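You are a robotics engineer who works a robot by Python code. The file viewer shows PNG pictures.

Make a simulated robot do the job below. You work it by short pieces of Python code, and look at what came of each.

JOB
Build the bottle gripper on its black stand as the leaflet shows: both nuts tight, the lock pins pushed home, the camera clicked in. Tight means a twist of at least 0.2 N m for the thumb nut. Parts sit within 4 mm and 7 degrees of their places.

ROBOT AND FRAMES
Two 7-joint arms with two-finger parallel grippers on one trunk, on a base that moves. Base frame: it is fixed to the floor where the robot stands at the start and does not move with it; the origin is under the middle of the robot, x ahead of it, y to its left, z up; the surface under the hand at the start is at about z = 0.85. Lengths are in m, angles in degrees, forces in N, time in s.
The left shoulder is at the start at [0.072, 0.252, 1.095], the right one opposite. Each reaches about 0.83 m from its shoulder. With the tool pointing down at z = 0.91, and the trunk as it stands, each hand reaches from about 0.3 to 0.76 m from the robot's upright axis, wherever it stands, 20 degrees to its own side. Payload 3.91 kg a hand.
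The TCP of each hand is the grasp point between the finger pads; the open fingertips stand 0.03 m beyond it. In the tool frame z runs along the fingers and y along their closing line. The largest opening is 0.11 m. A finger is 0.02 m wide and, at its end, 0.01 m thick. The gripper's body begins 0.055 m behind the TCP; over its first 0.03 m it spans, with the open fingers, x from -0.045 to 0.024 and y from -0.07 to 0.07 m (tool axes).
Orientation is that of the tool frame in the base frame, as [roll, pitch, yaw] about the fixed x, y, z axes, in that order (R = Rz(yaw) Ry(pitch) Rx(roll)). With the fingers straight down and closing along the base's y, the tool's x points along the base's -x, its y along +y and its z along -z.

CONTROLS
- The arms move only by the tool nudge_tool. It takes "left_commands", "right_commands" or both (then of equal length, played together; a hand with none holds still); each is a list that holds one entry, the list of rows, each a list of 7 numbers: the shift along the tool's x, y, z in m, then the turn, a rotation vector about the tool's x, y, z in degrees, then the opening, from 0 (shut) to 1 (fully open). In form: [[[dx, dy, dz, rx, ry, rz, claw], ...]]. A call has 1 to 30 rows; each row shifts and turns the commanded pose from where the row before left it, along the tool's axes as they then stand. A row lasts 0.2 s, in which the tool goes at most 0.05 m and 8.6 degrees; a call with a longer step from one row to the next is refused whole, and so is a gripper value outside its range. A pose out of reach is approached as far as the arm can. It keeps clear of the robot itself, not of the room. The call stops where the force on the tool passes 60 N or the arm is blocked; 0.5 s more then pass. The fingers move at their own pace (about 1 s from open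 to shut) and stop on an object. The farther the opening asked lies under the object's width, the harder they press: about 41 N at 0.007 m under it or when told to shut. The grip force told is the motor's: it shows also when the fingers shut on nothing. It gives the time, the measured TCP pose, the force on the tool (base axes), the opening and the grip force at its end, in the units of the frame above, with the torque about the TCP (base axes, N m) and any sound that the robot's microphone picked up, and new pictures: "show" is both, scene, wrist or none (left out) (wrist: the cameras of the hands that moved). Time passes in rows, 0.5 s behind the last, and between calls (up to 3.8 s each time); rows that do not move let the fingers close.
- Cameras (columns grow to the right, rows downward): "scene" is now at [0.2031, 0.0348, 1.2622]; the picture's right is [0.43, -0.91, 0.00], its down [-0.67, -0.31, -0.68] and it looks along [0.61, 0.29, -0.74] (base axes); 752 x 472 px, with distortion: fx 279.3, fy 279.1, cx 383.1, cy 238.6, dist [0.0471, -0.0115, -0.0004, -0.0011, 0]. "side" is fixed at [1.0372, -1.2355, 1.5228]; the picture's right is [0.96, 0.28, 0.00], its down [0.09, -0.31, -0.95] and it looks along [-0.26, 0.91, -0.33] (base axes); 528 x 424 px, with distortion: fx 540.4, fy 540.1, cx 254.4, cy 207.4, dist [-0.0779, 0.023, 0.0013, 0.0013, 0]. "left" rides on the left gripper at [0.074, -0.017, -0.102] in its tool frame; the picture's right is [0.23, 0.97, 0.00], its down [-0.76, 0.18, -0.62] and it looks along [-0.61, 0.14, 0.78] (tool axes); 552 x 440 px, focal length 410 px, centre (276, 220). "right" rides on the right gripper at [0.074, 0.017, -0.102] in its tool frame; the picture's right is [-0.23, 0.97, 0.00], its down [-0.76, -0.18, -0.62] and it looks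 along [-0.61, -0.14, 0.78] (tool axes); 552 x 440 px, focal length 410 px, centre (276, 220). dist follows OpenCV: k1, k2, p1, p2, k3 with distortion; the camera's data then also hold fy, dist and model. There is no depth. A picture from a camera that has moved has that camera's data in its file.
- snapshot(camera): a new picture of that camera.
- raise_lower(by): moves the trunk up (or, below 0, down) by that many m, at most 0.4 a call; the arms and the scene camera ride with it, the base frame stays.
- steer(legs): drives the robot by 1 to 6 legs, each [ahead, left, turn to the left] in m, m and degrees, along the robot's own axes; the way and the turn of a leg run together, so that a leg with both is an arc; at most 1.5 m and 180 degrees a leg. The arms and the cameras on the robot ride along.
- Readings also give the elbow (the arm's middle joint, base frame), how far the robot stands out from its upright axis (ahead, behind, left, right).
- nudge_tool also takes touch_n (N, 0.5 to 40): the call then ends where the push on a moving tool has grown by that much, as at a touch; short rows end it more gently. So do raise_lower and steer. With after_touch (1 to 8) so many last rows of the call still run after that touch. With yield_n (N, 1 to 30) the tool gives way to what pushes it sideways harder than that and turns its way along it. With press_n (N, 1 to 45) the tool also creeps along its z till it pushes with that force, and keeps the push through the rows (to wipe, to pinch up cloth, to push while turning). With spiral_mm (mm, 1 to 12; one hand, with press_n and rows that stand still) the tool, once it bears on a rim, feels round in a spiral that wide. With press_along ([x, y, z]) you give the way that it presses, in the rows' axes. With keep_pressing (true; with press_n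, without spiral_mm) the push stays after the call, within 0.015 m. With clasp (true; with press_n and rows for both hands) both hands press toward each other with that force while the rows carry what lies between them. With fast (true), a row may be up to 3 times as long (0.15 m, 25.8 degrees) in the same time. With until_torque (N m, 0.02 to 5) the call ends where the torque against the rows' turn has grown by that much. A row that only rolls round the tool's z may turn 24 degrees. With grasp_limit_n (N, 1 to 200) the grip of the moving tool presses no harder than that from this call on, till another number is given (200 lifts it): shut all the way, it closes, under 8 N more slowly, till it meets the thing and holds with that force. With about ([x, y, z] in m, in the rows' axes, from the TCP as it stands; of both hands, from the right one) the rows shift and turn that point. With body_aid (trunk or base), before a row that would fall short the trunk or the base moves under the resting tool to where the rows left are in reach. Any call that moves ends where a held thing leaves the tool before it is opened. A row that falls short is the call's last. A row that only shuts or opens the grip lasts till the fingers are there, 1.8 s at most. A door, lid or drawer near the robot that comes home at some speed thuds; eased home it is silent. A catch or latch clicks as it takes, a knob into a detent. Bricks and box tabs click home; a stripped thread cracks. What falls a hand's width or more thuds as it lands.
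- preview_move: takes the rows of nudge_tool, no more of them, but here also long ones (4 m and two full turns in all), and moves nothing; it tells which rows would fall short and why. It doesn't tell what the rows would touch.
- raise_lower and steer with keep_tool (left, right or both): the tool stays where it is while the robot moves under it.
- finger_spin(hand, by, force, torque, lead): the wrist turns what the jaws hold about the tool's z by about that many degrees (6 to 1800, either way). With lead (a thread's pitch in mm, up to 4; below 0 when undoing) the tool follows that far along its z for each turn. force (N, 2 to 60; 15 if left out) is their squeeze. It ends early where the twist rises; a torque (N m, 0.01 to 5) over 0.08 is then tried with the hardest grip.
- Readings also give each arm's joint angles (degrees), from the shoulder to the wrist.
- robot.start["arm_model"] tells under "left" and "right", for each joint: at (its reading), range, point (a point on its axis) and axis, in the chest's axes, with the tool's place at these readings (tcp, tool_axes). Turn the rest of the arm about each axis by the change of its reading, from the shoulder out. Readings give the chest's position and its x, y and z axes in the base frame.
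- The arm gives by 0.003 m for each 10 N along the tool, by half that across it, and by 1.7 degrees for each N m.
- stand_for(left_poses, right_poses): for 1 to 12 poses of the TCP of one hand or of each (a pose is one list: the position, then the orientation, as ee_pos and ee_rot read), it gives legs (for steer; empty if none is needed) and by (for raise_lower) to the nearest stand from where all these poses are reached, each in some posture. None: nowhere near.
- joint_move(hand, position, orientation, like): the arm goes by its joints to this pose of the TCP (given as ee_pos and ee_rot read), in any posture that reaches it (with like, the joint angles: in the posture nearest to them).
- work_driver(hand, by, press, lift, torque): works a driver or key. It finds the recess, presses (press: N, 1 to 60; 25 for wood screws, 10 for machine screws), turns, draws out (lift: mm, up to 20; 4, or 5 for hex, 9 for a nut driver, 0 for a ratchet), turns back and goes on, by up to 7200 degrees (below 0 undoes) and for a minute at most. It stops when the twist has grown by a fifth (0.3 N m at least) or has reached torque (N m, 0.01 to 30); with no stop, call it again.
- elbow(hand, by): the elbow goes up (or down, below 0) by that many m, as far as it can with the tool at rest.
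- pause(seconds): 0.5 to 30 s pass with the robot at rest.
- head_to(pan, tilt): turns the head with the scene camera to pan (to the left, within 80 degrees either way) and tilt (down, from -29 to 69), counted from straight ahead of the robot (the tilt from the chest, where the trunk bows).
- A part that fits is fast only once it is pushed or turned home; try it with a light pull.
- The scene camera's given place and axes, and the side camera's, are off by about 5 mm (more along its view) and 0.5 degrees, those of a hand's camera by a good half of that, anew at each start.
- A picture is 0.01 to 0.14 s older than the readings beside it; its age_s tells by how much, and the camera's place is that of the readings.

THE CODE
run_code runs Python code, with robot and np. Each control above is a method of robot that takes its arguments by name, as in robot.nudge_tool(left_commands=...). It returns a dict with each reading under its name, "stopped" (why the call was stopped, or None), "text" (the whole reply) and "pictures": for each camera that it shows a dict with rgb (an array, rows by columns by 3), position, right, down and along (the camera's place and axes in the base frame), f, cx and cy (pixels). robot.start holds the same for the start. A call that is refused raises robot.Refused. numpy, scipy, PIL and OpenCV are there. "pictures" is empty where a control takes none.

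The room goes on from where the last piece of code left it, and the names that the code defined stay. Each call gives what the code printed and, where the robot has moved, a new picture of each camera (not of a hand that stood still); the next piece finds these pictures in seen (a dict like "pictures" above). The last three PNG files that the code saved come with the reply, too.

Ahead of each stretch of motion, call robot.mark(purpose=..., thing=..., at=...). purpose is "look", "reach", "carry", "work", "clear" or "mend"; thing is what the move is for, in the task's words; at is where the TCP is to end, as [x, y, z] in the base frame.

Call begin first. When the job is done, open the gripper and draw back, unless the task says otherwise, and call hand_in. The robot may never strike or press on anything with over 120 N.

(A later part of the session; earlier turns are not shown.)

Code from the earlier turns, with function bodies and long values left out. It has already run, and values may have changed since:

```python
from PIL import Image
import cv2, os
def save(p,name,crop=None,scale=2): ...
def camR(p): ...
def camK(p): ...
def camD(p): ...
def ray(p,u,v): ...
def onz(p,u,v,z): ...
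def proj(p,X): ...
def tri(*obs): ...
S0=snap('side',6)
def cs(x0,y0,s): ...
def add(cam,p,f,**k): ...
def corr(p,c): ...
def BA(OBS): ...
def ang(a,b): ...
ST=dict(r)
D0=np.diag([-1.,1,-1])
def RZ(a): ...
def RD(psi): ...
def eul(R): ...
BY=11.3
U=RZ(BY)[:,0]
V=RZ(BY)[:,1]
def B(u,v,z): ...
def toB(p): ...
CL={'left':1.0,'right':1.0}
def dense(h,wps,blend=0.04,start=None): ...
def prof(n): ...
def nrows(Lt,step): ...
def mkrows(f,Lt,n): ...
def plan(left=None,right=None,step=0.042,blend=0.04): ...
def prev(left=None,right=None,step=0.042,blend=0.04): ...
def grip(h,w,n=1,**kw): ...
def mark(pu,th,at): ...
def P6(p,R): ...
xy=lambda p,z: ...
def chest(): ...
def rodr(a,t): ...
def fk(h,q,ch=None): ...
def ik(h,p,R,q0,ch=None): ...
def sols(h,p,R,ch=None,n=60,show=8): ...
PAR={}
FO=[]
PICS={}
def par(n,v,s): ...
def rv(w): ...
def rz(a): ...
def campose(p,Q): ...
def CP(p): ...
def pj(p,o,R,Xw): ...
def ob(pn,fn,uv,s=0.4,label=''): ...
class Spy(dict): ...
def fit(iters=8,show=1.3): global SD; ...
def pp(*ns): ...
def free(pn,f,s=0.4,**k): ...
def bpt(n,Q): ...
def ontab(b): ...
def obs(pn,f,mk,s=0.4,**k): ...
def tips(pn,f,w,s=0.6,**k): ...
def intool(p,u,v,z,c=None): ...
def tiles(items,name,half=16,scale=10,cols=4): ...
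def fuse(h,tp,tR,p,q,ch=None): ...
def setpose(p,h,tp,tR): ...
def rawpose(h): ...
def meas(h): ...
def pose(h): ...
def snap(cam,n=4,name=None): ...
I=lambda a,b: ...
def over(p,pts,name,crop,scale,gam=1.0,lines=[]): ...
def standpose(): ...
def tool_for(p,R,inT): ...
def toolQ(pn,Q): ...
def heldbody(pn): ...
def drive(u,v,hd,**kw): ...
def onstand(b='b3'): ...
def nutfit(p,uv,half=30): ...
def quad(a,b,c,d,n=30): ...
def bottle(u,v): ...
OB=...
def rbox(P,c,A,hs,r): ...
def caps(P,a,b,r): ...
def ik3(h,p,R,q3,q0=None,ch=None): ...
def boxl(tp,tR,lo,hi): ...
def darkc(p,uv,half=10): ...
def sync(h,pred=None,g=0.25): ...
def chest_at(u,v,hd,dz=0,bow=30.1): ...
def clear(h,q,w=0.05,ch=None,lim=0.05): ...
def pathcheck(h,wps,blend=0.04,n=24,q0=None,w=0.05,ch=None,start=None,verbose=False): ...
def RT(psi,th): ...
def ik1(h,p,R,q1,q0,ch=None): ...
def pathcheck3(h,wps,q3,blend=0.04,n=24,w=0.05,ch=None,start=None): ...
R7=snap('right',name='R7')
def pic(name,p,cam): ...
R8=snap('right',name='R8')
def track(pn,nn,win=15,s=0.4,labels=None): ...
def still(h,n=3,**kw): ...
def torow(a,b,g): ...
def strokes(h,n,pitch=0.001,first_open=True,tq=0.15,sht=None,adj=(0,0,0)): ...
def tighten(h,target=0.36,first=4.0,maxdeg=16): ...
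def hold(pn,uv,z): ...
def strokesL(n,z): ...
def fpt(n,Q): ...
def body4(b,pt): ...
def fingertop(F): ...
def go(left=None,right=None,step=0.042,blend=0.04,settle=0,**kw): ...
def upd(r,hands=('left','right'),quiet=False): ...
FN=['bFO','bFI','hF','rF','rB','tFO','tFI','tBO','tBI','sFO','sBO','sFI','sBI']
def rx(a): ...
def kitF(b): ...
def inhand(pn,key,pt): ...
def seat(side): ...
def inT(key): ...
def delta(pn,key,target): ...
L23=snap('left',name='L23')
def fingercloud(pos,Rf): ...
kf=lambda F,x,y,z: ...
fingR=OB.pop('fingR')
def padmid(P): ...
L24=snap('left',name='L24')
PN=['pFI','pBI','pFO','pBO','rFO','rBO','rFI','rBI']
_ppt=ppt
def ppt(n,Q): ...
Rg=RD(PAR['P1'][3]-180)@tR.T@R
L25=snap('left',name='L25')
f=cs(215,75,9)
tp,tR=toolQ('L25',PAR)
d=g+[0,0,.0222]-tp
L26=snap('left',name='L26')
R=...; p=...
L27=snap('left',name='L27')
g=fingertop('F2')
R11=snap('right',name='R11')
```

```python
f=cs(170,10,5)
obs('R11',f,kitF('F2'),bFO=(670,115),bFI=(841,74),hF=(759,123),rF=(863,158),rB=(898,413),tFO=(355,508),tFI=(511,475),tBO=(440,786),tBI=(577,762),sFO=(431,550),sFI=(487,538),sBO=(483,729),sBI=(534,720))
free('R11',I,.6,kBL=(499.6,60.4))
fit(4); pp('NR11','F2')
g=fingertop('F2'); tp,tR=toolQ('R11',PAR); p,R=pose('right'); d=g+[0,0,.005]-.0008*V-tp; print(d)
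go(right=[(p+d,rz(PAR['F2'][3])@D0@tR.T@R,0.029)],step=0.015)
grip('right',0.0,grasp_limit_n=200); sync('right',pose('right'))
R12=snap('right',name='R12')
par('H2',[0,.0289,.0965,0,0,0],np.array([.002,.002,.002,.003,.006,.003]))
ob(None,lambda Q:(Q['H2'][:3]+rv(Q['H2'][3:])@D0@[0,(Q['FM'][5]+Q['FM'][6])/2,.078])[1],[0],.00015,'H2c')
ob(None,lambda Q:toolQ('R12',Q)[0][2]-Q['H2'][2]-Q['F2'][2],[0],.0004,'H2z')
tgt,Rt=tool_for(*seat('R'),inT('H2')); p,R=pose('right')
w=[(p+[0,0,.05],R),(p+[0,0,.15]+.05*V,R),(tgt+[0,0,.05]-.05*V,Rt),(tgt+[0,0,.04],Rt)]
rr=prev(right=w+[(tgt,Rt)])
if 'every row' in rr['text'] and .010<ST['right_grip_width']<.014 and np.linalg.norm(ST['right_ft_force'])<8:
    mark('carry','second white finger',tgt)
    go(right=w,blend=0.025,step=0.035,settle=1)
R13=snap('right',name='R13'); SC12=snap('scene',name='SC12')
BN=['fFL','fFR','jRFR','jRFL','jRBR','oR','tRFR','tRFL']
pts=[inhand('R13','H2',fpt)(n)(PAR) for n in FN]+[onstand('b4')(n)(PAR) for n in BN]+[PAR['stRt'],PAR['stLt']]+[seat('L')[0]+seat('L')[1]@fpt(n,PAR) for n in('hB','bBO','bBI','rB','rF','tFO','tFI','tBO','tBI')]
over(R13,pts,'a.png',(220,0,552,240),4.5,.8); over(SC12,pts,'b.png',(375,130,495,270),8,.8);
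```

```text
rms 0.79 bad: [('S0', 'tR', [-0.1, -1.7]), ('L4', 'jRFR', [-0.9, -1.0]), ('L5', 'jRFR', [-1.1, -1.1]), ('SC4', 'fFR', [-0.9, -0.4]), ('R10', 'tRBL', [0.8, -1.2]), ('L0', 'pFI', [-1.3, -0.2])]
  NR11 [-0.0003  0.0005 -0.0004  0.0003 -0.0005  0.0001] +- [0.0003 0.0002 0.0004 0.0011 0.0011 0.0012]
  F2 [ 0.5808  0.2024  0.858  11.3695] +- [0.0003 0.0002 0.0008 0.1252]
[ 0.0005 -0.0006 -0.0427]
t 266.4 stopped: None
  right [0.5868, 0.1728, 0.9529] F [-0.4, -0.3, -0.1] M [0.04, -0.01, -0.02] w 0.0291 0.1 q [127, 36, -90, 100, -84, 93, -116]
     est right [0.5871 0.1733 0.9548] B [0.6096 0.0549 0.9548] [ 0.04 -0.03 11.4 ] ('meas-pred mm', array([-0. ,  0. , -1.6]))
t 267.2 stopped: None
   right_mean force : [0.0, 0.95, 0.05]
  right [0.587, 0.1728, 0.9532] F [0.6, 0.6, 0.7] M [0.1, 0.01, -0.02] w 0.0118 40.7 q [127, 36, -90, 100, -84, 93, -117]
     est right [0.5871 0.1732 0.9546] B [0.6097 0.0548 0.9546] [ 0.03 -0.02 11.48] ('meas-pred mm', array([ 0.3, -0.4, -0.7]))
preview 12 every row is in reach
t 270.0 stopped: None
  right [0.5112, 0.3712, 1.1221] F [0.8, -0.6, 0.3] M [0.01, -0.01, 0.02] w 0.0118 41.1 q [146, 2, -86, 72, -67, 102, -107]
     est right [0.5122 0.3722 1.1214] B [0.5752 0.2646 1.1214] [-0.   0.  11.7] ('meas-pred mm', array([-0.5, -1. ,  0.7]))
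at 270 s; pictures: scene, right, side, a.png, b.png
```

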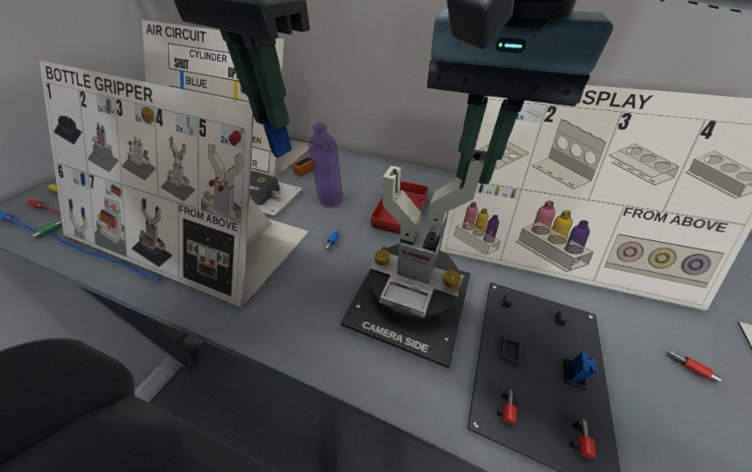

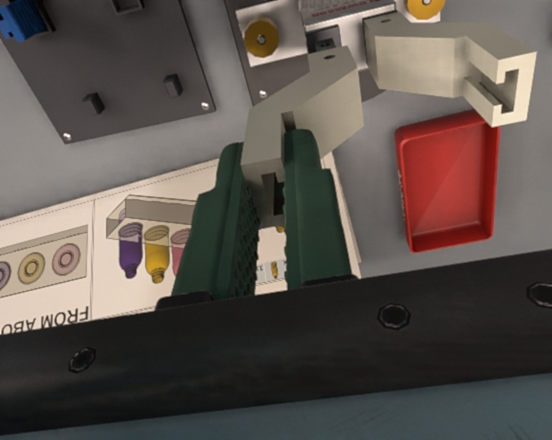

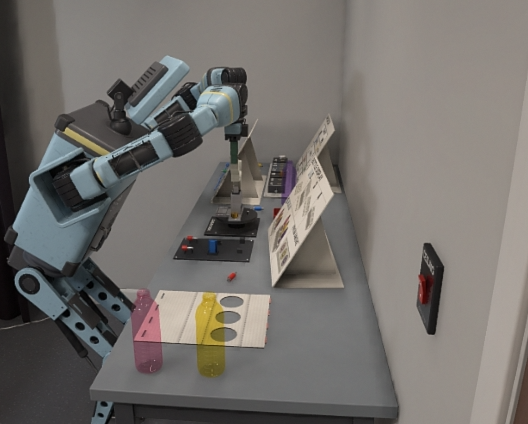

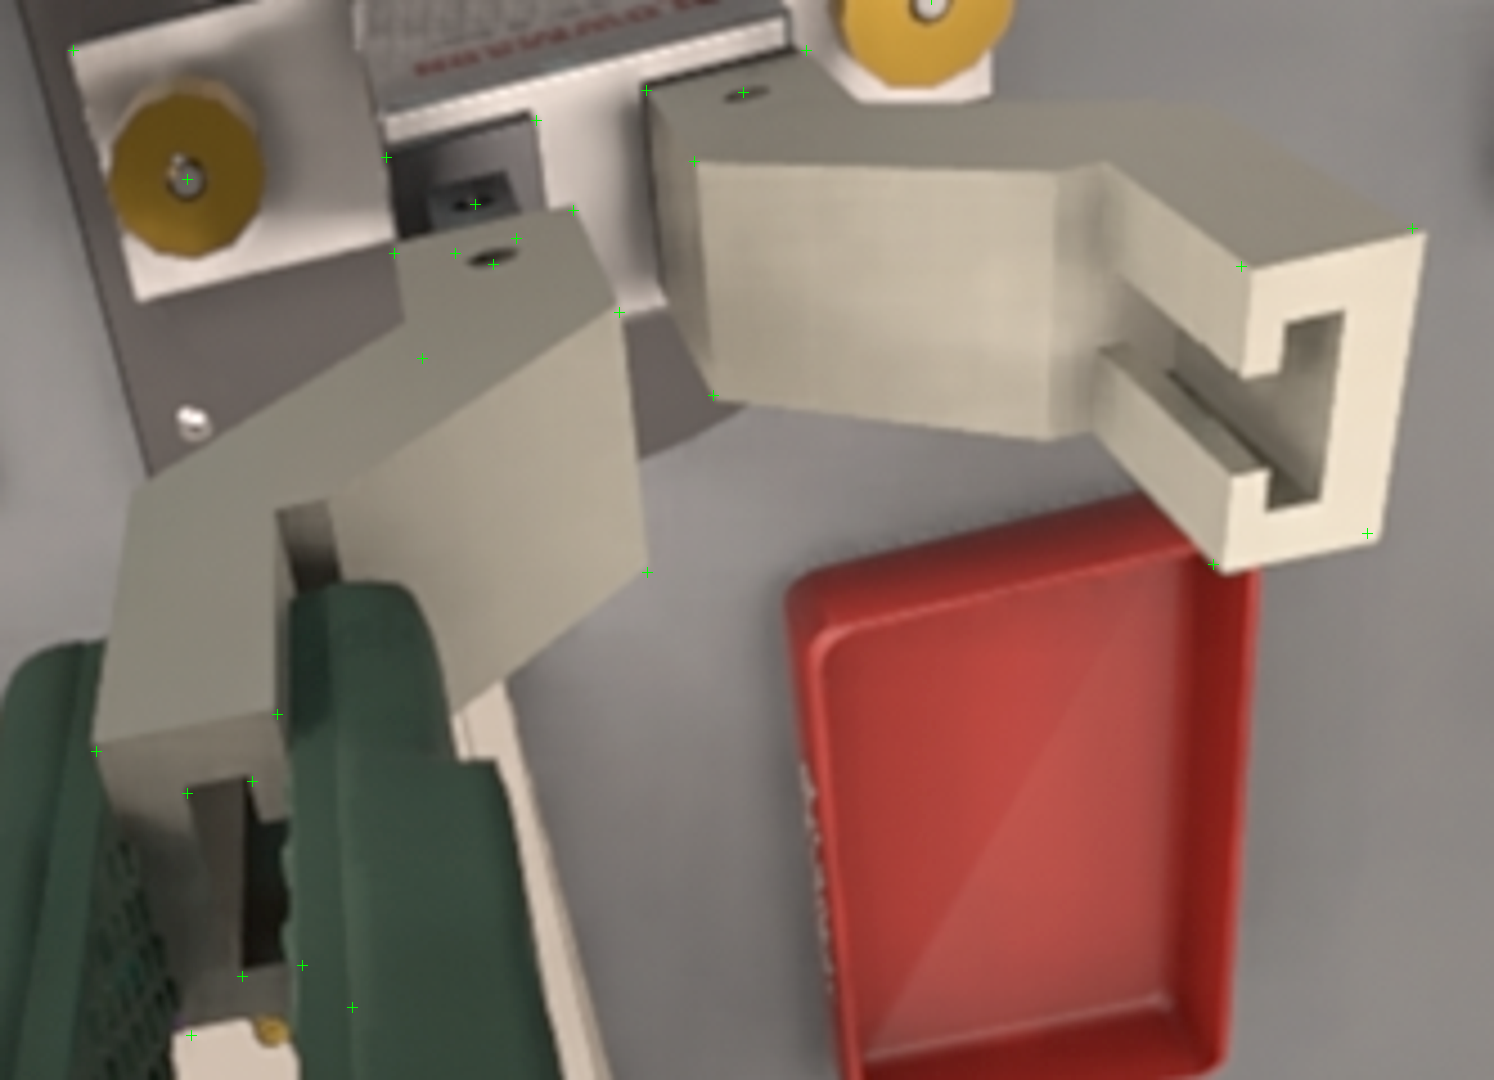

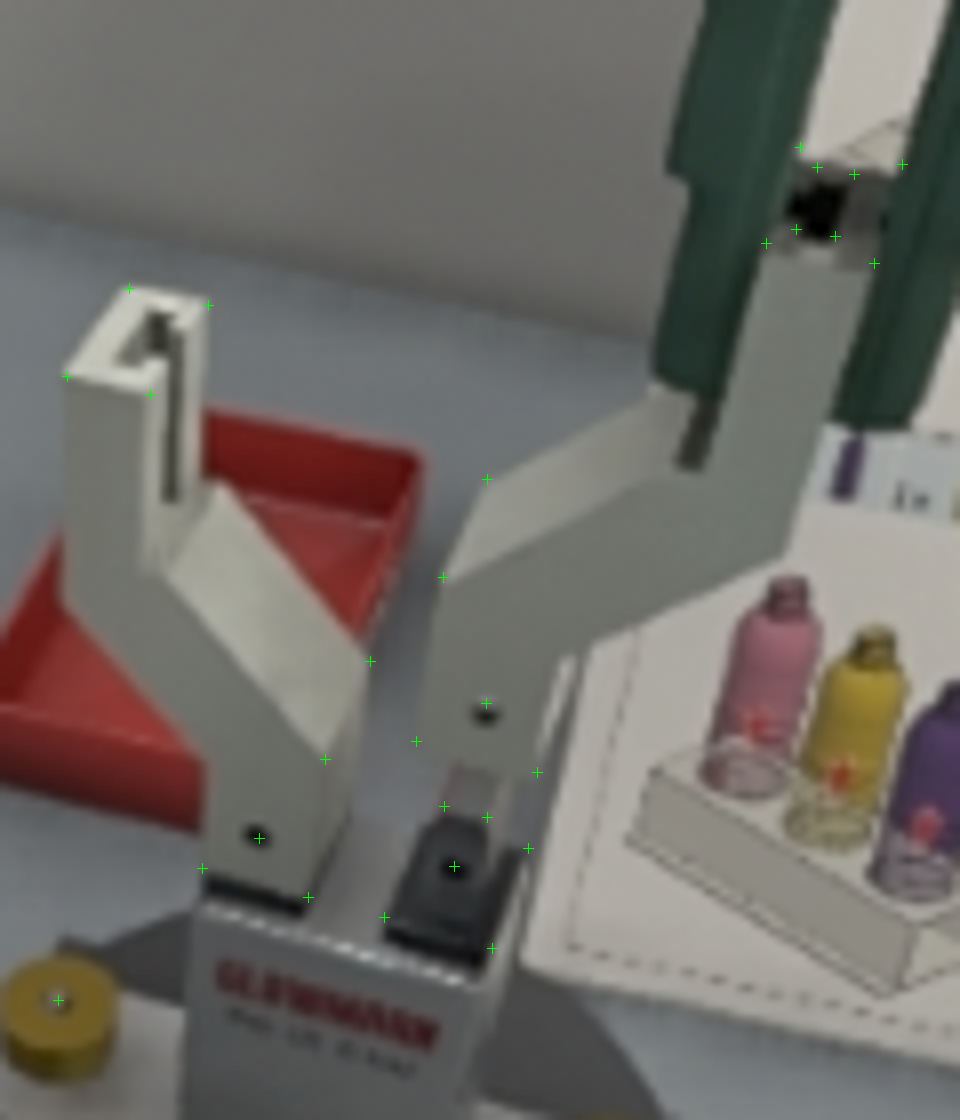

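```python
for k in('ML_','MR_'): par(k,np.zeros(6),np.array([.0003,.0003,.0002,.015,.015,.02]))
def mounted(side):
    s=1 if side=='L' else -1; key='M'+side+'_'
    def fr_(Q):
        b=Q['b4']; m=Q[key]; return b[:3]+rz(b[3])@(np.array([0,s*Q['BM'][5],Q['BM'][12]])+m[:3]),rz(b[3])@rv(m[3:])@rz(180 if s>0 else 0)
    def mk(n):
        def f_(Q): a,A=fr_(Q); return a+A@fpt(n,Q)
        return f_
    mk.frame=fr_; return mk
f=cs(220,0,4.5)
obs('R13',f,inhand('R13','H2',fpt),bFO=(396,247),bFI=(573,204),hF=(493,257),rF=(618,305),rB=(648,566),tFO=(95,744),tFI=(277,707),sFO=(186,788),sFI=(251,774))
obs('R13',f,onstand('b4'),fFR=(71,50),fBR=(138,302),oR=(474,203),jRFL=(535,120)); free('R13',f,.4,stRt=(186,180),sBR=(193,423))
obs('R13',f,mounted('L'),hB=(746,94),rB=(696,162),rF=(715,398),tBI=(1252,270),tBO=(1427,233),tFI=(1221,574),tFO=(1380,540),sBI=(1285,324),sBO=(1346,309),sFI=(1265,513),sFO=(1321,501))
f=cs(375,130,8)
obs('SC12',f,inhand('R13','H2',fpt),.35,hF=(485,713),rF=(440,585)); obs('SC12',f,onstand('b4'),.35,oR=(453,866)); obs('SC12',f,mounted('L'),.35,hB=(257,836),tBO=(63,372),tFO=(130,287))
fit(5); pp('NR13','H2','ML_')
d,dR=delta('R13','H2',seat('R')); p,R=pose('right')
go(right=[(p+d+[0,0,.025],dR@R)],step=0.008,settle=1)
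R14=snap('right',name='R14'); track('R13','R14',labels=('fFR','fBR','stRt','sBR','hB','tBO','sBO')); fit(3); d,dR=delta('R14','H2',seat('R'))
if np.linalg.norm(d[:2])<0.002:
    p,R=pose('right')
    r=go(right=[(p+[d[0],d[1],-.003],R),(p+d+[0,0,-.002],R)],step=0.004,blend=.0015,touch_n=8)
R15=snap('right',name='R15'); SC13=snap('scene',name='SC13'); d,dR=delta('R15','H2',seat('R'))
save(R15,'a.png',(220,0,552,240),4); save(SC13,'b.png',(370,150,490,290),8)
```

```text
rms 0.78 bad: [('S0', 'tR', [-0.1, -1.7]), ('L4', 'jRFR', [-0.9, -1.0]), ('L5', 'jRFR', [-1.1, -1.1]), ('R10', 'tRBL', [0.8, -1.2]), ('L0', 'pFI', [-1.3, -0.2])]
  NR13 [ 0.0002  0.0001 -0.0008  0.0001  0.0005 -0.0002] +- [0.0003 0.0003 0.0004 0.0011 0.0011 0.0012]
  H2 [ 0.0004  0.029   0.0969 -0.0002  0.0006 -0.0005] +- [0.0002 0.0001 0.0007 0.0022 0.0022 0.0026]
  ML_ [ 0.0001  0.0001  0.0001 -0.0048  0.0039 -0.0021] +- [0.0002 0.0002 0.0002 0.0035 0.0031 0.0044]
delta mm [  0.7   0.9 -39.4] rot [ 0.01 -0.08  0.09]
t 270.7 stopped: None
  right [0.5118, 0.3726, 1.1083] F [0.1, -0.9, -1.0] M [0.01, 0.01, -0.01] w 0.0118 40.8 q [144, 2, -86, 74, -68, 100, -106]
     est right [0.5126 0.3731 1.1072] B [0.5758 0.2654 1.1072] [ 0.02 -0.05 11.78] ('meas-pred mm', array([-0.9,  0.1,  0.9]))
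rms 0.78 bad: [('S0', 'tR', [-0.1, -1.7]), ('L4', 'jRFR', [-0.8, -1.0]), ('L5', 'jRFR', [-1.1, -1.1]), ('R10', 'tRBL', [0.8, -1.2]), ('L0', 'pFI', [-1.3, -0.2])]
delta mm [  0.4  -0.3 -25.3] rot [-0.1  -0.08 -0.01]
t 272.9 stopped: None
  right [0.5122, 0.3727, 1.0825] F [-0.2, 0.1, 5.1] M [0.06, 0.09, 0.01] w 0.0118 40.5 q [142, 3, -88, 76, -69, 98, -105]
     est right [0.513  0.3728 1.0802] B [0.5761 0.265  1.0802] [ 0.04 -0.05 11.77] ('meas-pred mm', array([-0.6, -0.1,  2.9]))
delta mm [ 0.1 -0.3 -0.9] rot [-0.22 -0.08 -0.04]
at 273 s; pictures: scene, right, side, a.png, b.png
```

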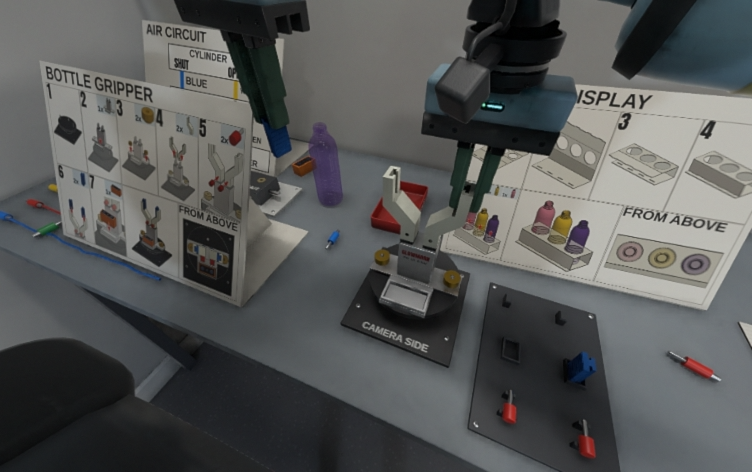

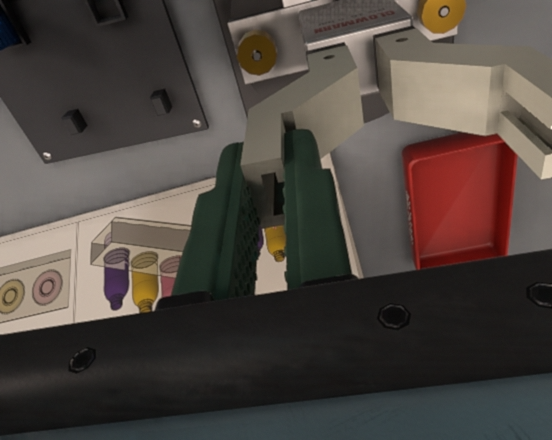

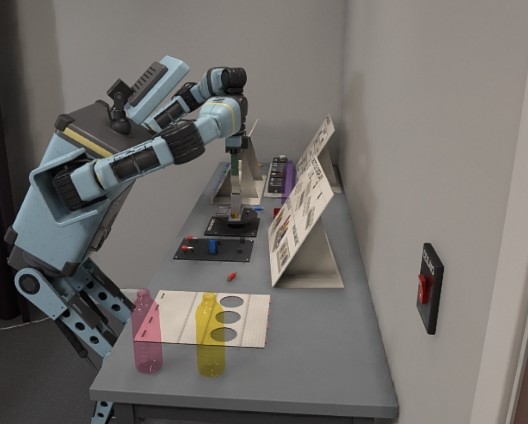

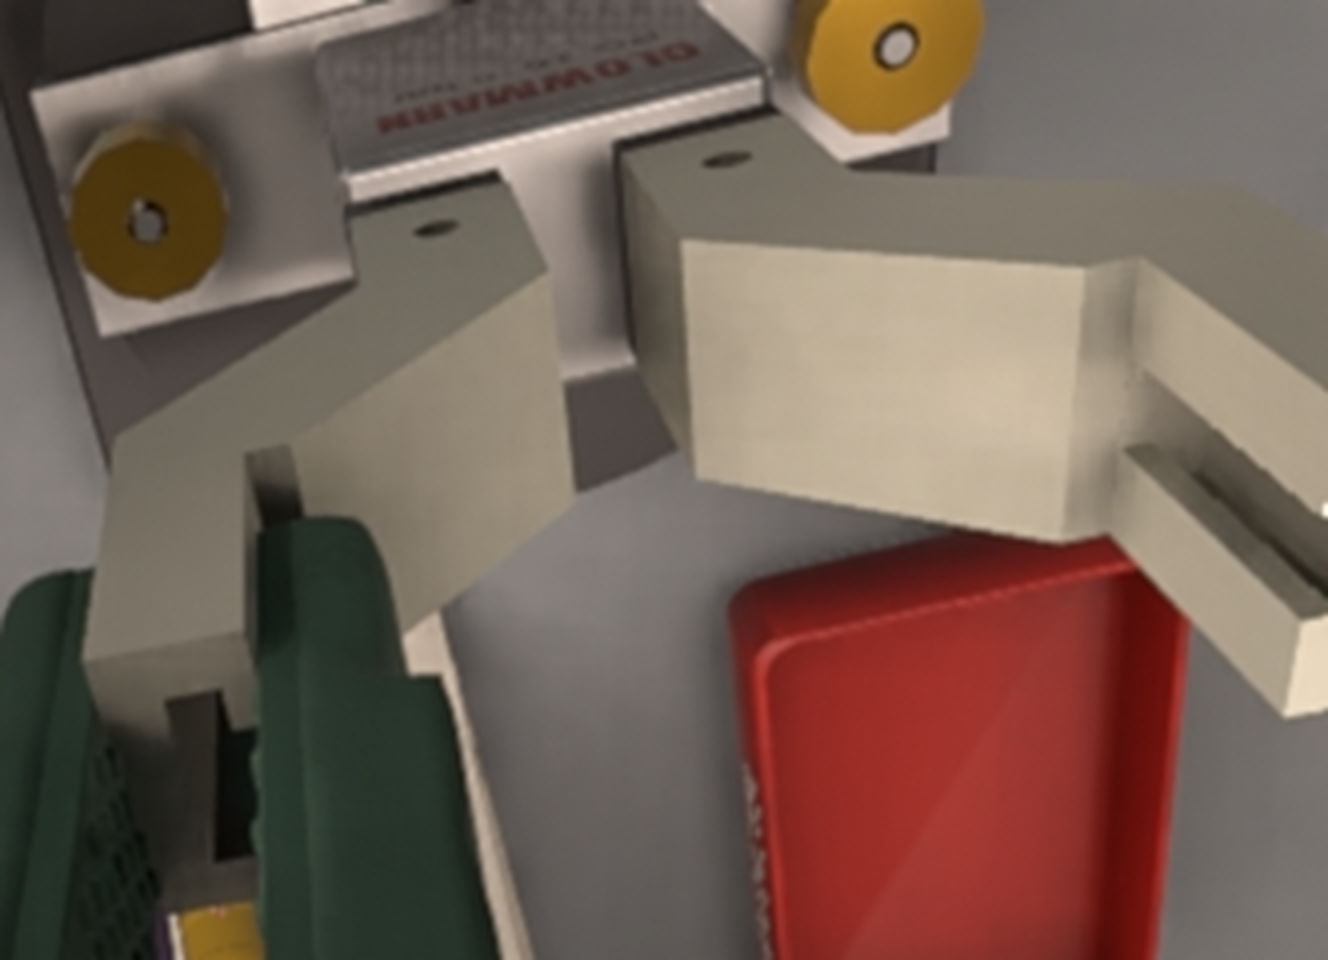

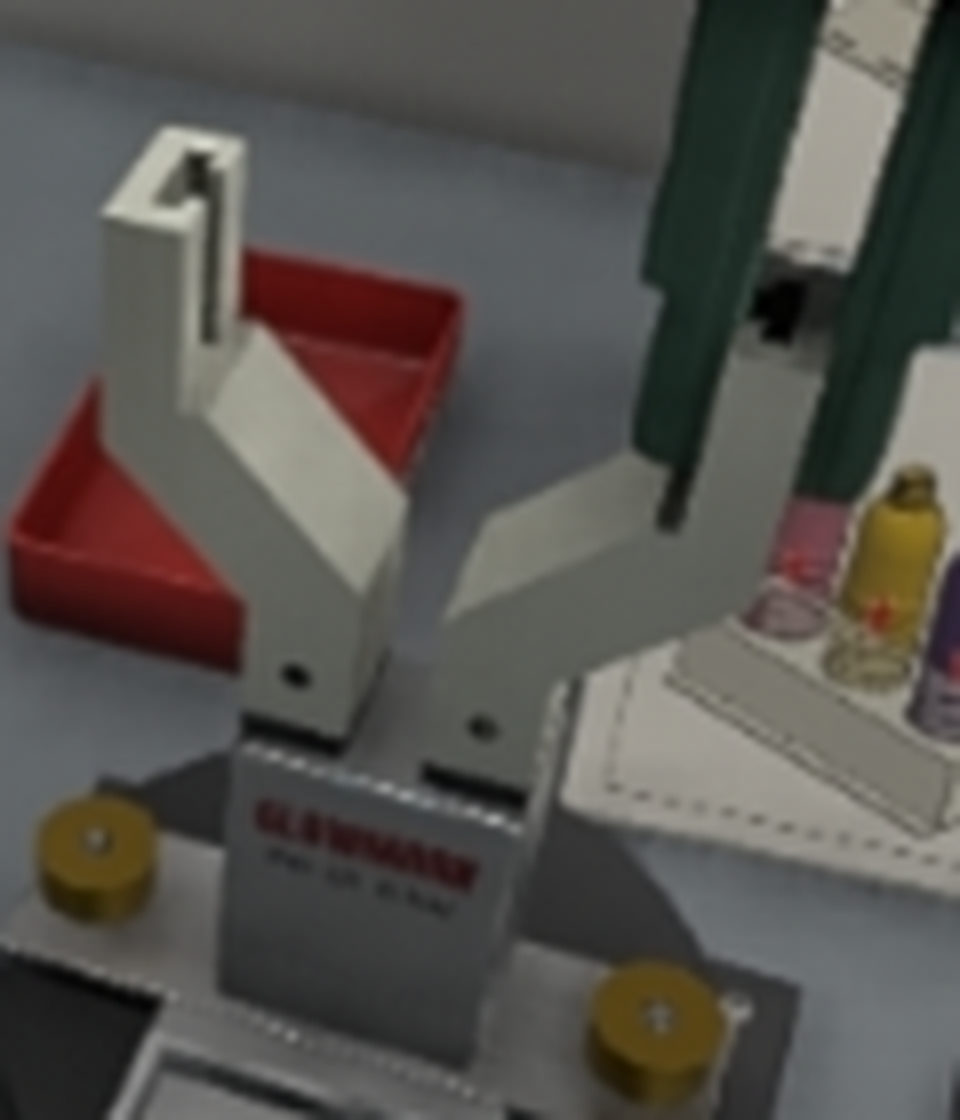

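```python
OB['fingR']=fingR
def tiles2(items,name,half,scale,cols,gam=.6):
    T=[]
    for p,u,v in items:
        im=Image.fromarray(p['rgb']).crop((u-half,v-half,u+half,v+half)).resize((2*half*scale,)*2,Image.BICUBIC)
        a=np.ascontiguousarray((255*(np.array(im)/255.)**gam).astype(np.uint8)); a[0]=255;a[:,0]=255; T.append(a)
    while len(T)%cols: T.append(T[0]*0)
    Image.fromarray(np.vstack([np.hstack(T[i:i+cols]) for i in range(0,len(T),cols)])).save(name)
tiles2([(R7,35,138),(R8,35,285),(L24,242,195),(L23,450,210),(L23,522,225),(R8,35,198)],'a.png',35,7,3)
tiles2([(S0,190,243)],'b.png',20,20,1)
```

```text
at 273 s; pictures: a.png, b.png
```

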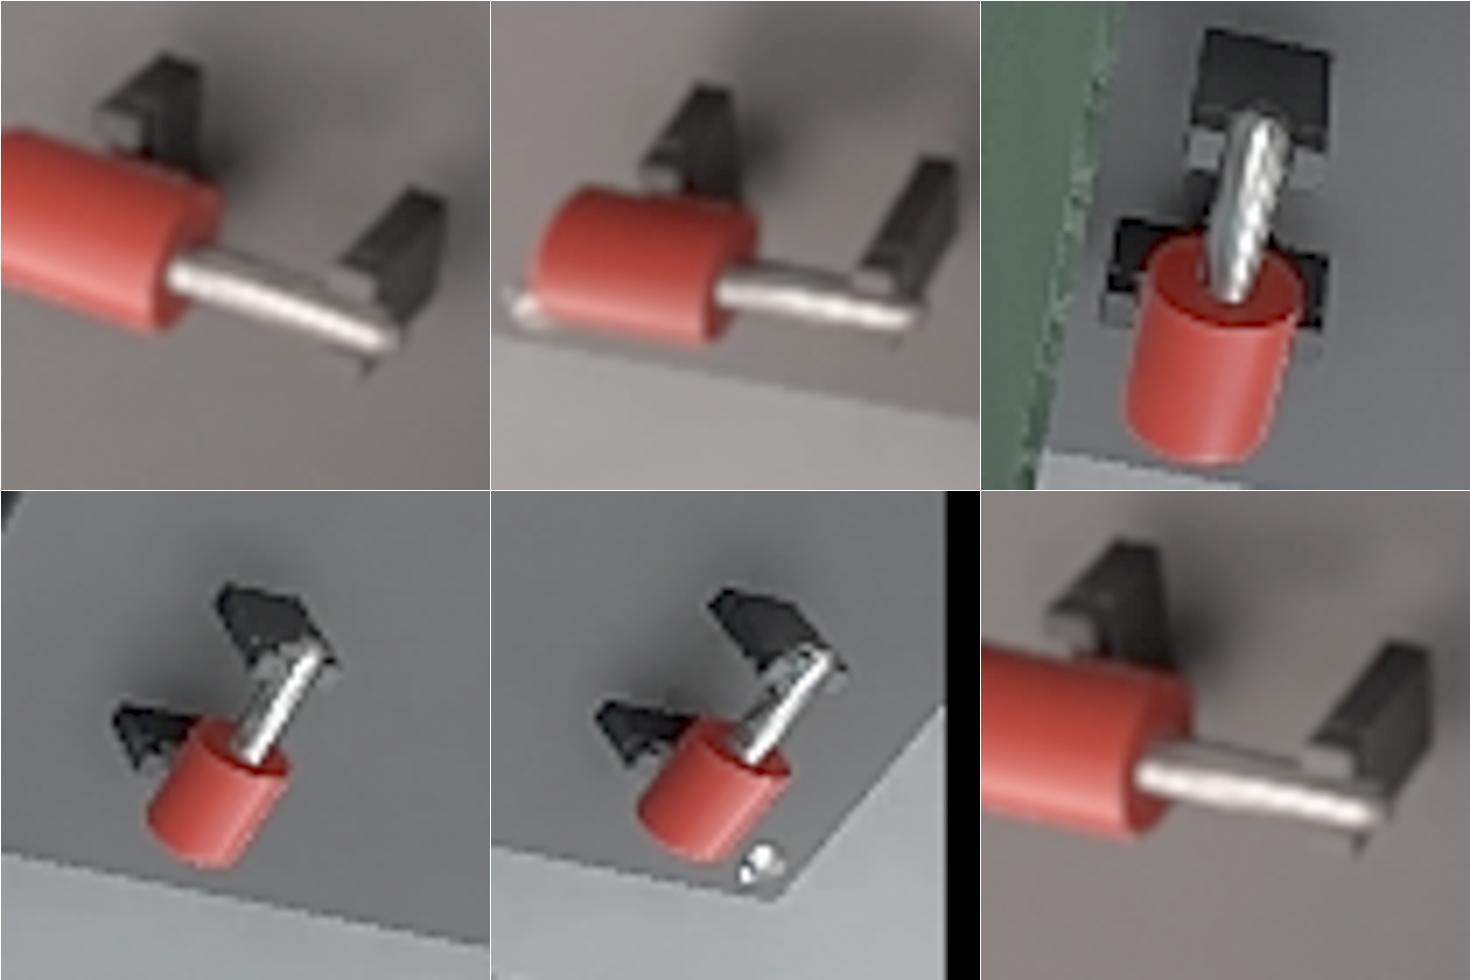

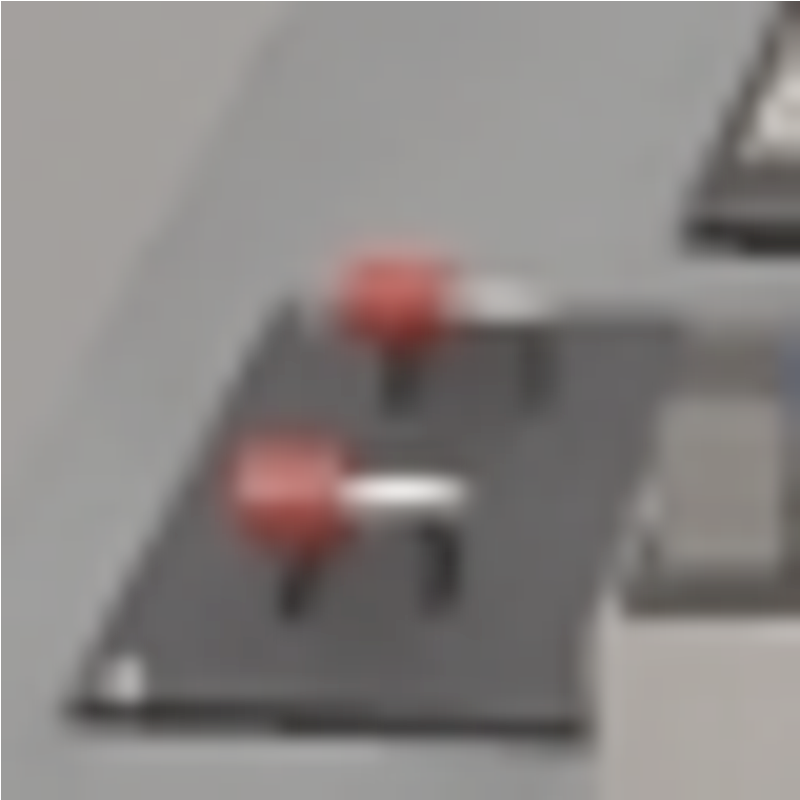

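```python
par('KM',[.008,.021,.023],.002)
def pinframe(key,pn=None):
    def fr_(Q):
        k=Q[key]; A=rz(k[3])@rodr(np.array([0,1.,0]),np.radians(k[4]))
        if pn is None: return k[:3],A
        tp,tR=toolQ(pn,Q); return tp+tR@k[:3],tR@RT(0,TH).T@A
    return fr_
TH=16.
ang_=np.linspace(0,2*np.pi,72,endpoint=False); circ=np.stack([0*ang_,np.cos(ang_),np.sin(ang_)],1)
def pjv(p,o,R,Xs): return np.array([pj(p,o,R,x) for x in Xs]) if 'dist' in p else (lambda c:np.stack([p['cx']+p['f']*c[:,0]/c[:,2],p['cy']+p['f']*c[:,1]/c[:,2]],1))((Xs-o)@R)
def headpts(fr_,Q):
    a,A=fr_(Q); r_,L_,_=Q['KM']; return a+np.r_[circ*r_,circ*r_-[L_,0,0]]@A.T
def redsil(pn,fr_,dirs=range(0,360,30),s=0.5,pad=12):
    p=PICS[pn]; uv=pjv(p,*campose(p,PAR),headpts(fr_,PAR)); lo=np.maximum(uv.min(0)-pad,0).astype(int); hi=(uv.max(0)+pad).astype(int)
    a=p['rgb'][lo[1]:hi[1],lo[0]:hi[0]].astype(np.float32); c=cv2.resize(a[...,0]-(a[...,1]+a[...,2])/2,None,fx=6,fy=6,interpolation=cv2.INTER_CUBIC)
    bg=np.median(c); m0=c>bg+.35*(c.max()-bg); loc=cv2.dilate(c,np.ones((31,31))); m=(c>(loc+bg)/2)&(cv2.dilate(m0.astype(np.uint8),np.ones((9,9)))>0)
    yy,xx=np.nonzero(m); P=np.stack([xx+.5,yy+.5],1)/6+lo; D=np.array([[np.cos(np.radians(t)),np.sin(np.radians(t))] for t in dirs]); h=(P@D.T).max(0)
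    ob(None,lambda Q:(pjv(p,*campose(p,Q),headpts(fr_,Q))@D.T).max(0)-h,[0],s*1.5,'sil'+pn)
def pintip(fr_): return lambda Q:(lambda a,A:a+A[:,0]*Q['KM'][2])(*fr_(Q))
par('K1',[*B(.462,.146,.882),11.3,0],np.array([.01,.01,.01,3,1])); par('K2',[*B(.462,.068,.882),11.3,0],np.array([.01,.01,.01,3,1]))
for pn,k,uv in [('L0','K1',cs(110,0,5)(707,417)),('L0','K2',cs(110,0,5)(287,403)),('L24','K1',(207+282/7,160+120/7)),('L23','K1',(415+312/7,175+158/7)),('L23','K2',(487+334/7,190+162/7)),('R7','K1',(398/7,103+338/7)),('R8','K2',(428/7,250+312/7)),('R8','K1',(405/7,163+322/7))]:
    ob(pn,pintip(pinframe(k)),uv,.7,'tipK')
fit(3)
for pn,k in [('L0','K1'),('L0','K2'),('L24','K1'),('L23','K1'),('L23','K2'),('L21','K1'),('R8','K2')]: redsil(pn,pinframe(k))
fit(5); pp('KM','K1','K2'); print(toB(PAR['K1'][:3]),toB(PAR['K2'][:3]))
t=tri((CP(L24),207+142/7,160+310/7),(CP(R8),92/7,163+140/7),(CP(R7),122/7,103+125/7)); print('post top',toB(t[0]),t[1])
def pinseat(side): a,A=seat(side); Ab=rz(PAR['b4'][3]); return a+Ab@[-PAR['FM'][0],0,0.0109],Ab
def pingrasp(a,A):
    R=A@RT(0,TH); return a-A[:,0]*0.0135-R[:,2]*0.0272,R
gp,gR=pingrasp(*pinframe('K1')(PAR)); g2,g2R=pingrasp(*pinframe('K2')(PAR)); sL,sLR=pingrasp(*pinseat('L')); sR,sRR=pingrasp(*pinseat('R'))
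p,R=pose('right')
w=[(p+[0,0,.05],R),(xy(gp,1.08),gR),(gp,gR),(xy(gp,1.03),gR),(sL-.05*U,sLR),(sL,sLR)]
pathcheck3('right',w,-92,w=.02); prev(right=w)
prev(right=[(p+[0,0,.05],R),(xy(g2,1.08),gR),(g2,gR)]);
```

```text
rms 0.78 bad: [('S0', 'tR', [-0.1, -1.7]), ('L4', 'jRFR', [-0.8, -1.0]), ('L5', 'jRFR', [-1.1, -1.1]), ('R10', 'tRBL', [0.8, -1.2]), ('L0', 'pFI', [-1.3, -0.2])]
rms 0.76 bad: [('S0', 'tR', [-0.1, -1.7]), ('L4', 'jRFR', [-0.8, -1.0]), ('L5', 'jRFR', [-1.1, -1.0]), ('R10', 'tRBL', [0.8, -1.2]), ('L0', 'pFI', [-1.3, -0.2])]
  KM [0.0064 0.0151 0.0184] +- [0.0002 0.0004 0.0003]
  K1 [ 0.4131  0.2358  0.8732 11.5456 -0.3015] +- [0.0003 0.0002 0.0007 0.6752 0.7743]
  K2 [ 0.4287  0.1573  0.8734 12.0516  0.3607] +- [0.0003 0.0003 0.0008 1.0157 0.808 ]
[0.4513 0.1503 0.8732] [0.4512 0.0703 0.8734]
post top [0.4436 0.1586 0.869 ] [[-0.1, -0.4], [-0.0, 0.1], [-0.4, 0.0]]
clearance -92 {'fingL': ('body', 0.016, [0.541, 0.326, 1.022]), 'fingR': ('body', 0.016, [0.541, 0.326, 1.022])} end q [141.  -3. -92.  89. -85.  88. -88.]
preview 22 every row is in reach
preview 14 right hand would fall short: row 11, 12, 13 (row 11: joint 4 at its end (1 is at the shoulder); short by 0.031 m and 0.0 degrees; the last pose is in reach with the trunk moved by 0.05 m; with body_aid the robot looks for a place from which the rows are in reach)
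at 273 s; pictures: scene, side
```

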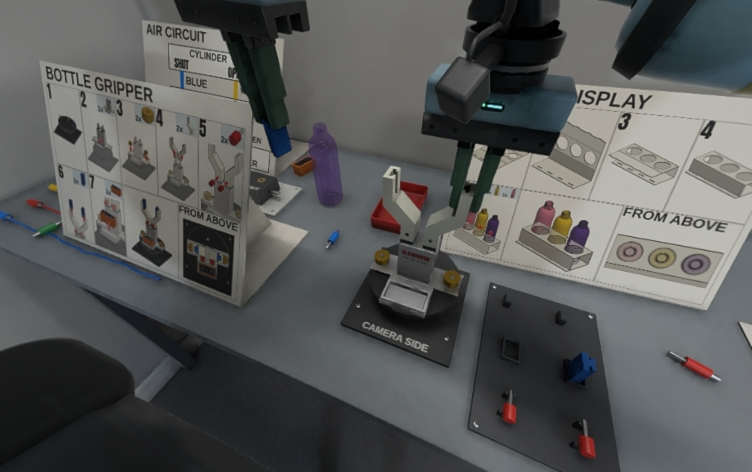

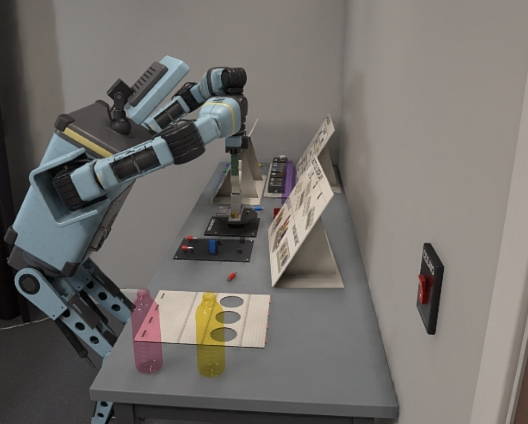

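```python
def pingrasp(a,A):
    R=A@RT(0,TH); return a-A[:,0]*0.0137-R[:,2]*0.0264,R
gp,gR=pingrasp(*pinframe('K1')(PAR))
p,R=pose('right'); mark('clear','second white finger',p+[0,0,.045])
r=upd(robot.nudge_tool(right_commands=[[[0,0,-.002,0,0,0,0.0],[0,0,0,0,0,0,0.028/.11]]]),['right']); CL['right']=.028/.11; sync('right',(p+[0,0,.002],R))
p,R=pose('right')
go(right=[(p+[0,0,.04],R),(p+[0,0,.045]-.04*U-.03*V,RT(BY,6))],step=0.025,blend=0.02)
R16=snap('right',name='R16')
mark('reach','lock pin',gp)
r=drive(0.04,0.215,11.3)
pre=gp-gR[:,2]*0.045
w=[(xy(pre,1.02),gR,0.026),(pre,gR,0.026)]
rr=prev(right=w+[(gp,gR)]); prev(right=w+[(xy(g2,.95),gR),(g2,gR)]); prev(right=w+[(xy(gp,1.03),gR),(sL-.05*U,sLR),(sL,sLR)])
assert 'every row' in rr['text']
go(right=w,step=0.035,settle=1)
R17=snap('right',name='R17')
over(R17,[pintip(pinframe('K1'))(PAR),PAR['kFL']],'a.png',(200,40,380,200),7,.8,lines=[list(headpts(pinframe('K1'),PAR)[:72]),list(headpts(pinframe('K1'),PAR)[72:])]);
```

```text
t 273.6 stopped: None
  right [0.5127, 0.3731, 1.0821] F [0.5, -0.2, 0.2] M [-0.02, -0.04, 0.02] w 0.0286 0.1 q [142, 3, -88, 76, -70, 98, -105]
     est right [0.513  0.3728 1.0822] B [0.5761 0.2651 1.0822] [ 0.07 -0.04 11.77] ('meas-pred mm', array([0.2, 0.2, 0.1]))
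t 275.3 stopped: None
  right [0.4792, 0.3355, 1.1264] F [0.0, 0.2, -0.5] M [-0.01, 0.0, 0.05] w 0.0286 0.0 q [148, 10, -85, 89, -68, 98, -98]
     est right [0.4795 0.3358 1.1272] B [0.536  0.2353 1.1272] [ 0.01 -5.98 11.32] ('meas-pred mm', array([-0.5,  0.8,  0.2]))
t 276.5 stopped: None
  left [0.3936, 0.5753, 1.1509] F [-0.8, 0.1, 0.2] M [0.06, -0.05, -0.03] w 0.0125 24.3 q [160, 49, -99, 100, 119, -106, 43]
  right [0.43, 0.3247, 1.1276] F [-0.3, -0.4, -0.1] M [0.01, -0.02, -0.02] w 0.0286 0.1 q [148, 10, -85, 89, -68, 98, -98]
base [0.0411 0.2179 0.    ] 11.6 chest [0.0954 0.2165 1.1028] [[0.847, 0.1705, -0.5035], [-0.1973, 0.9804, 0.0001], [0.4936, 0.0992, 0.864]]
     est left [0.3935 0.5751 1.1506] B [0.4986 0.4868 1.1506] [ 0.12 -0.27  1.58] 
     est right [0.4305 0.325  1.1276] B [0.4859 0.2343 1.1276] [ 0.07 -5.99 11.52] 
preview 9 every row is in reach
preview 11 every row is in reach
preview 16 every row is in reach
t 278.7 stopped: None
  right [0.3788, 0.2284, 0.9417] F [0.2, -0.8, -0.2] M [0.02, -0.01, 0.02] w 0.0255 0.1 q [138, 25, -99, 132, -95, 83, -72]
     est right [0.38   0.2289 0.9418] B [0.4175 0.15   0.9418] [  0.   -16.25  11.55] ('meas-pred mm', array([-0.1, -0.7,  0.3]))
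at 279 s; pictures: scene, right, left, side, a.png
```

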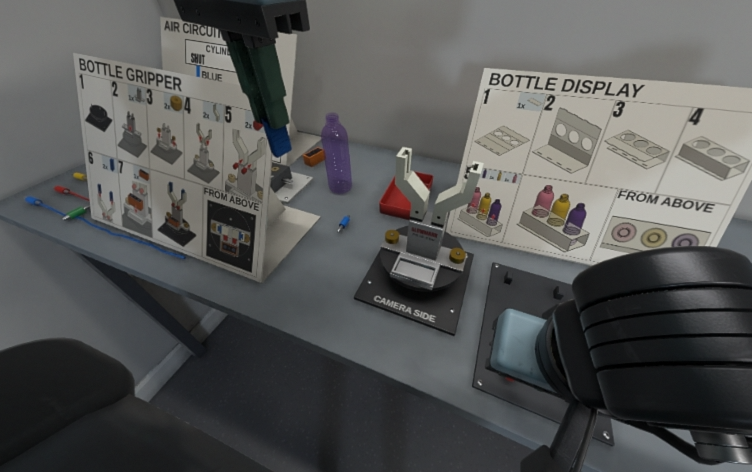

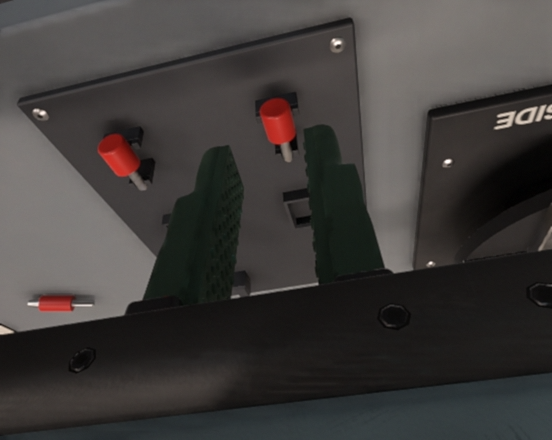

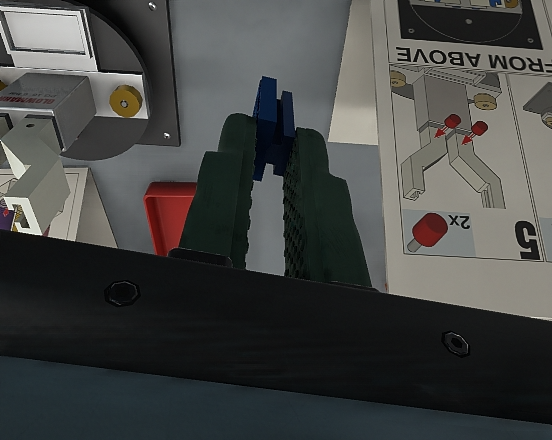

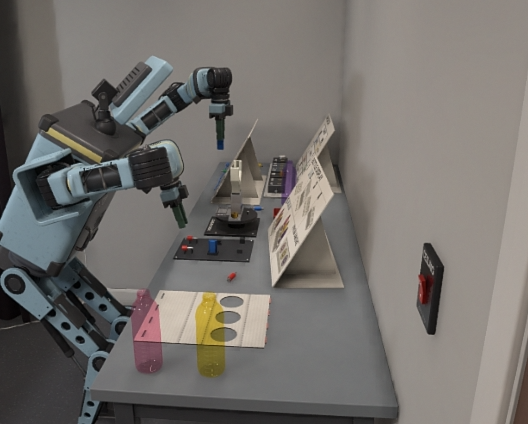

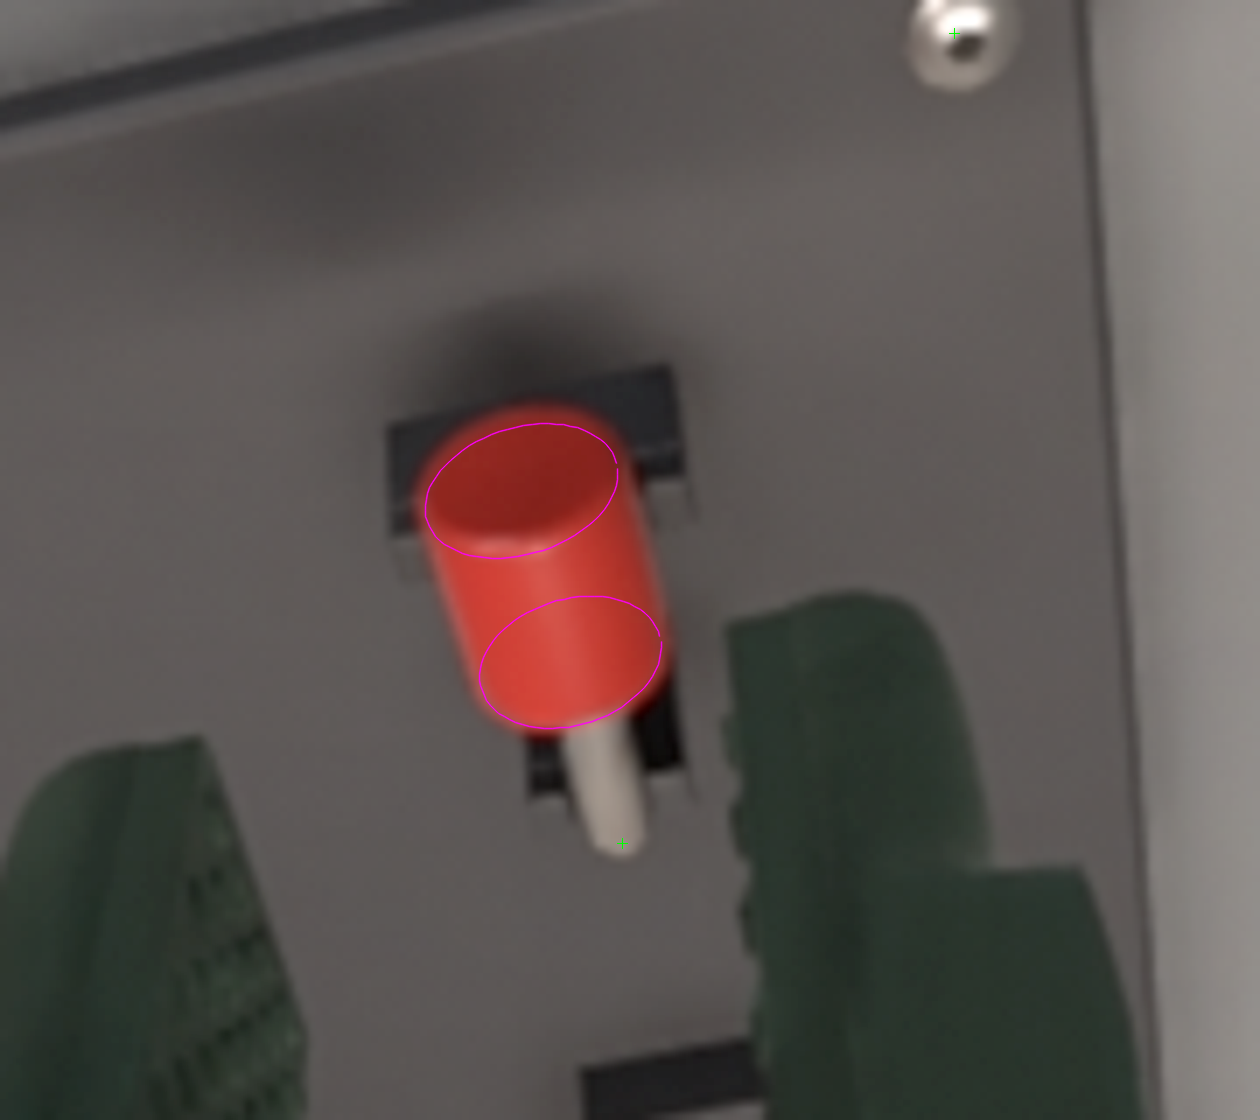

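```python
pp('KM','K1','K2','b4','FM','BM','PM','PH','ML_','MR_')
print(pose('right'),gp,gR,TH)
print([ (o[0],o[4]) for o in FO if 'sil' in o[4] or o[0] in('R16','R17')])
```

```text
  KM [0.0064 0.0151 0.0184] +- [0.0002 0.0004 0.0003]
  K1 [ 0.4131  0.2358  0.8732 11.5456 -0.3015] +- [0.0003 0.0002 0.0007 0.6752 0.7743]
  K2 [ 0.4287  0.1573  0.8734 12.0516  0.3607] +- [0.0003 0.0003 0.0008 1.0157 0.808 ]
  b4 [ 0.5032  0.4164  0.901  11.7159] +- [0.0002 0.0002 0.0007 0.0827]
  FM [ 0.0131  0.0095  0.0107  0.0094  0.0317 -0.0354 -0.0226  0.0916 -0.0302 -0.0255  0.0083] +- [0.     0.0001 0.0002 0.0001 0.0002 0.0002 0.0002 0.0002 0.0002 0.0002 0.    ]
  BM [0.056  0.0196 0.0698 0.0078 0.008  0.016  0.0951 0.1062 0.0065 0.0036 0.0127 0.0093 0.0839] +- [0.0001 0.0001 0.0001 0.0004 0.0001 0.     0.0005 0.0005 0.     0.     0.     0.     0.0005]
  PM [0.0121 0.008  0.0055 0.0115 0.002 ] +- [0.     0.     0.0001 0.0001 0.    ]
  PH [0.0405] +- [0.0003]
  ML_ [ 0.      0.      0.0001 -0.0062  0.0053 -0.002 ] +- [0.0002 0.0002 0.0002 0.0033 0.0029 0.0044]
  MR_ [0. 0. 0. 0. 0. 0.] +- [0.0003 0.0003 0.0002 0.015  0.015  0.02  ]
(array([0.38  , 0.2289, 0.9418]), array([[-0.9406, -0.2002,  0.2742],
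       [-0.1922,  0.9798,  0.056 ],
       [-0.2798,  0.    , -0.9601]])) [0.3924 0.2316 0.8985] [[-0.9404 -0.2001  0.275 ]
 [-0.1921  0.9798  0.0562]
 [-0.2807  0.     -0.9598]] 16.0
[(None, 'silL0'), (None, 'silL0'), (None, 'silL24'), (None, 'silL23'), (None, 'silL23'), (None, 'silL21'), (None, 'silR8')]
at 279 s; pictures: none, as the robot has not moved
```

```python
save(PICS['R17'],'a.png',None,2)
s=snap('scene',2); save(s,'b.png',None,2)
s=snap('side',2); save(s,'c.png',None,2)
```

```text
at 279 s; pictures: a.png, b.png, c.png
```

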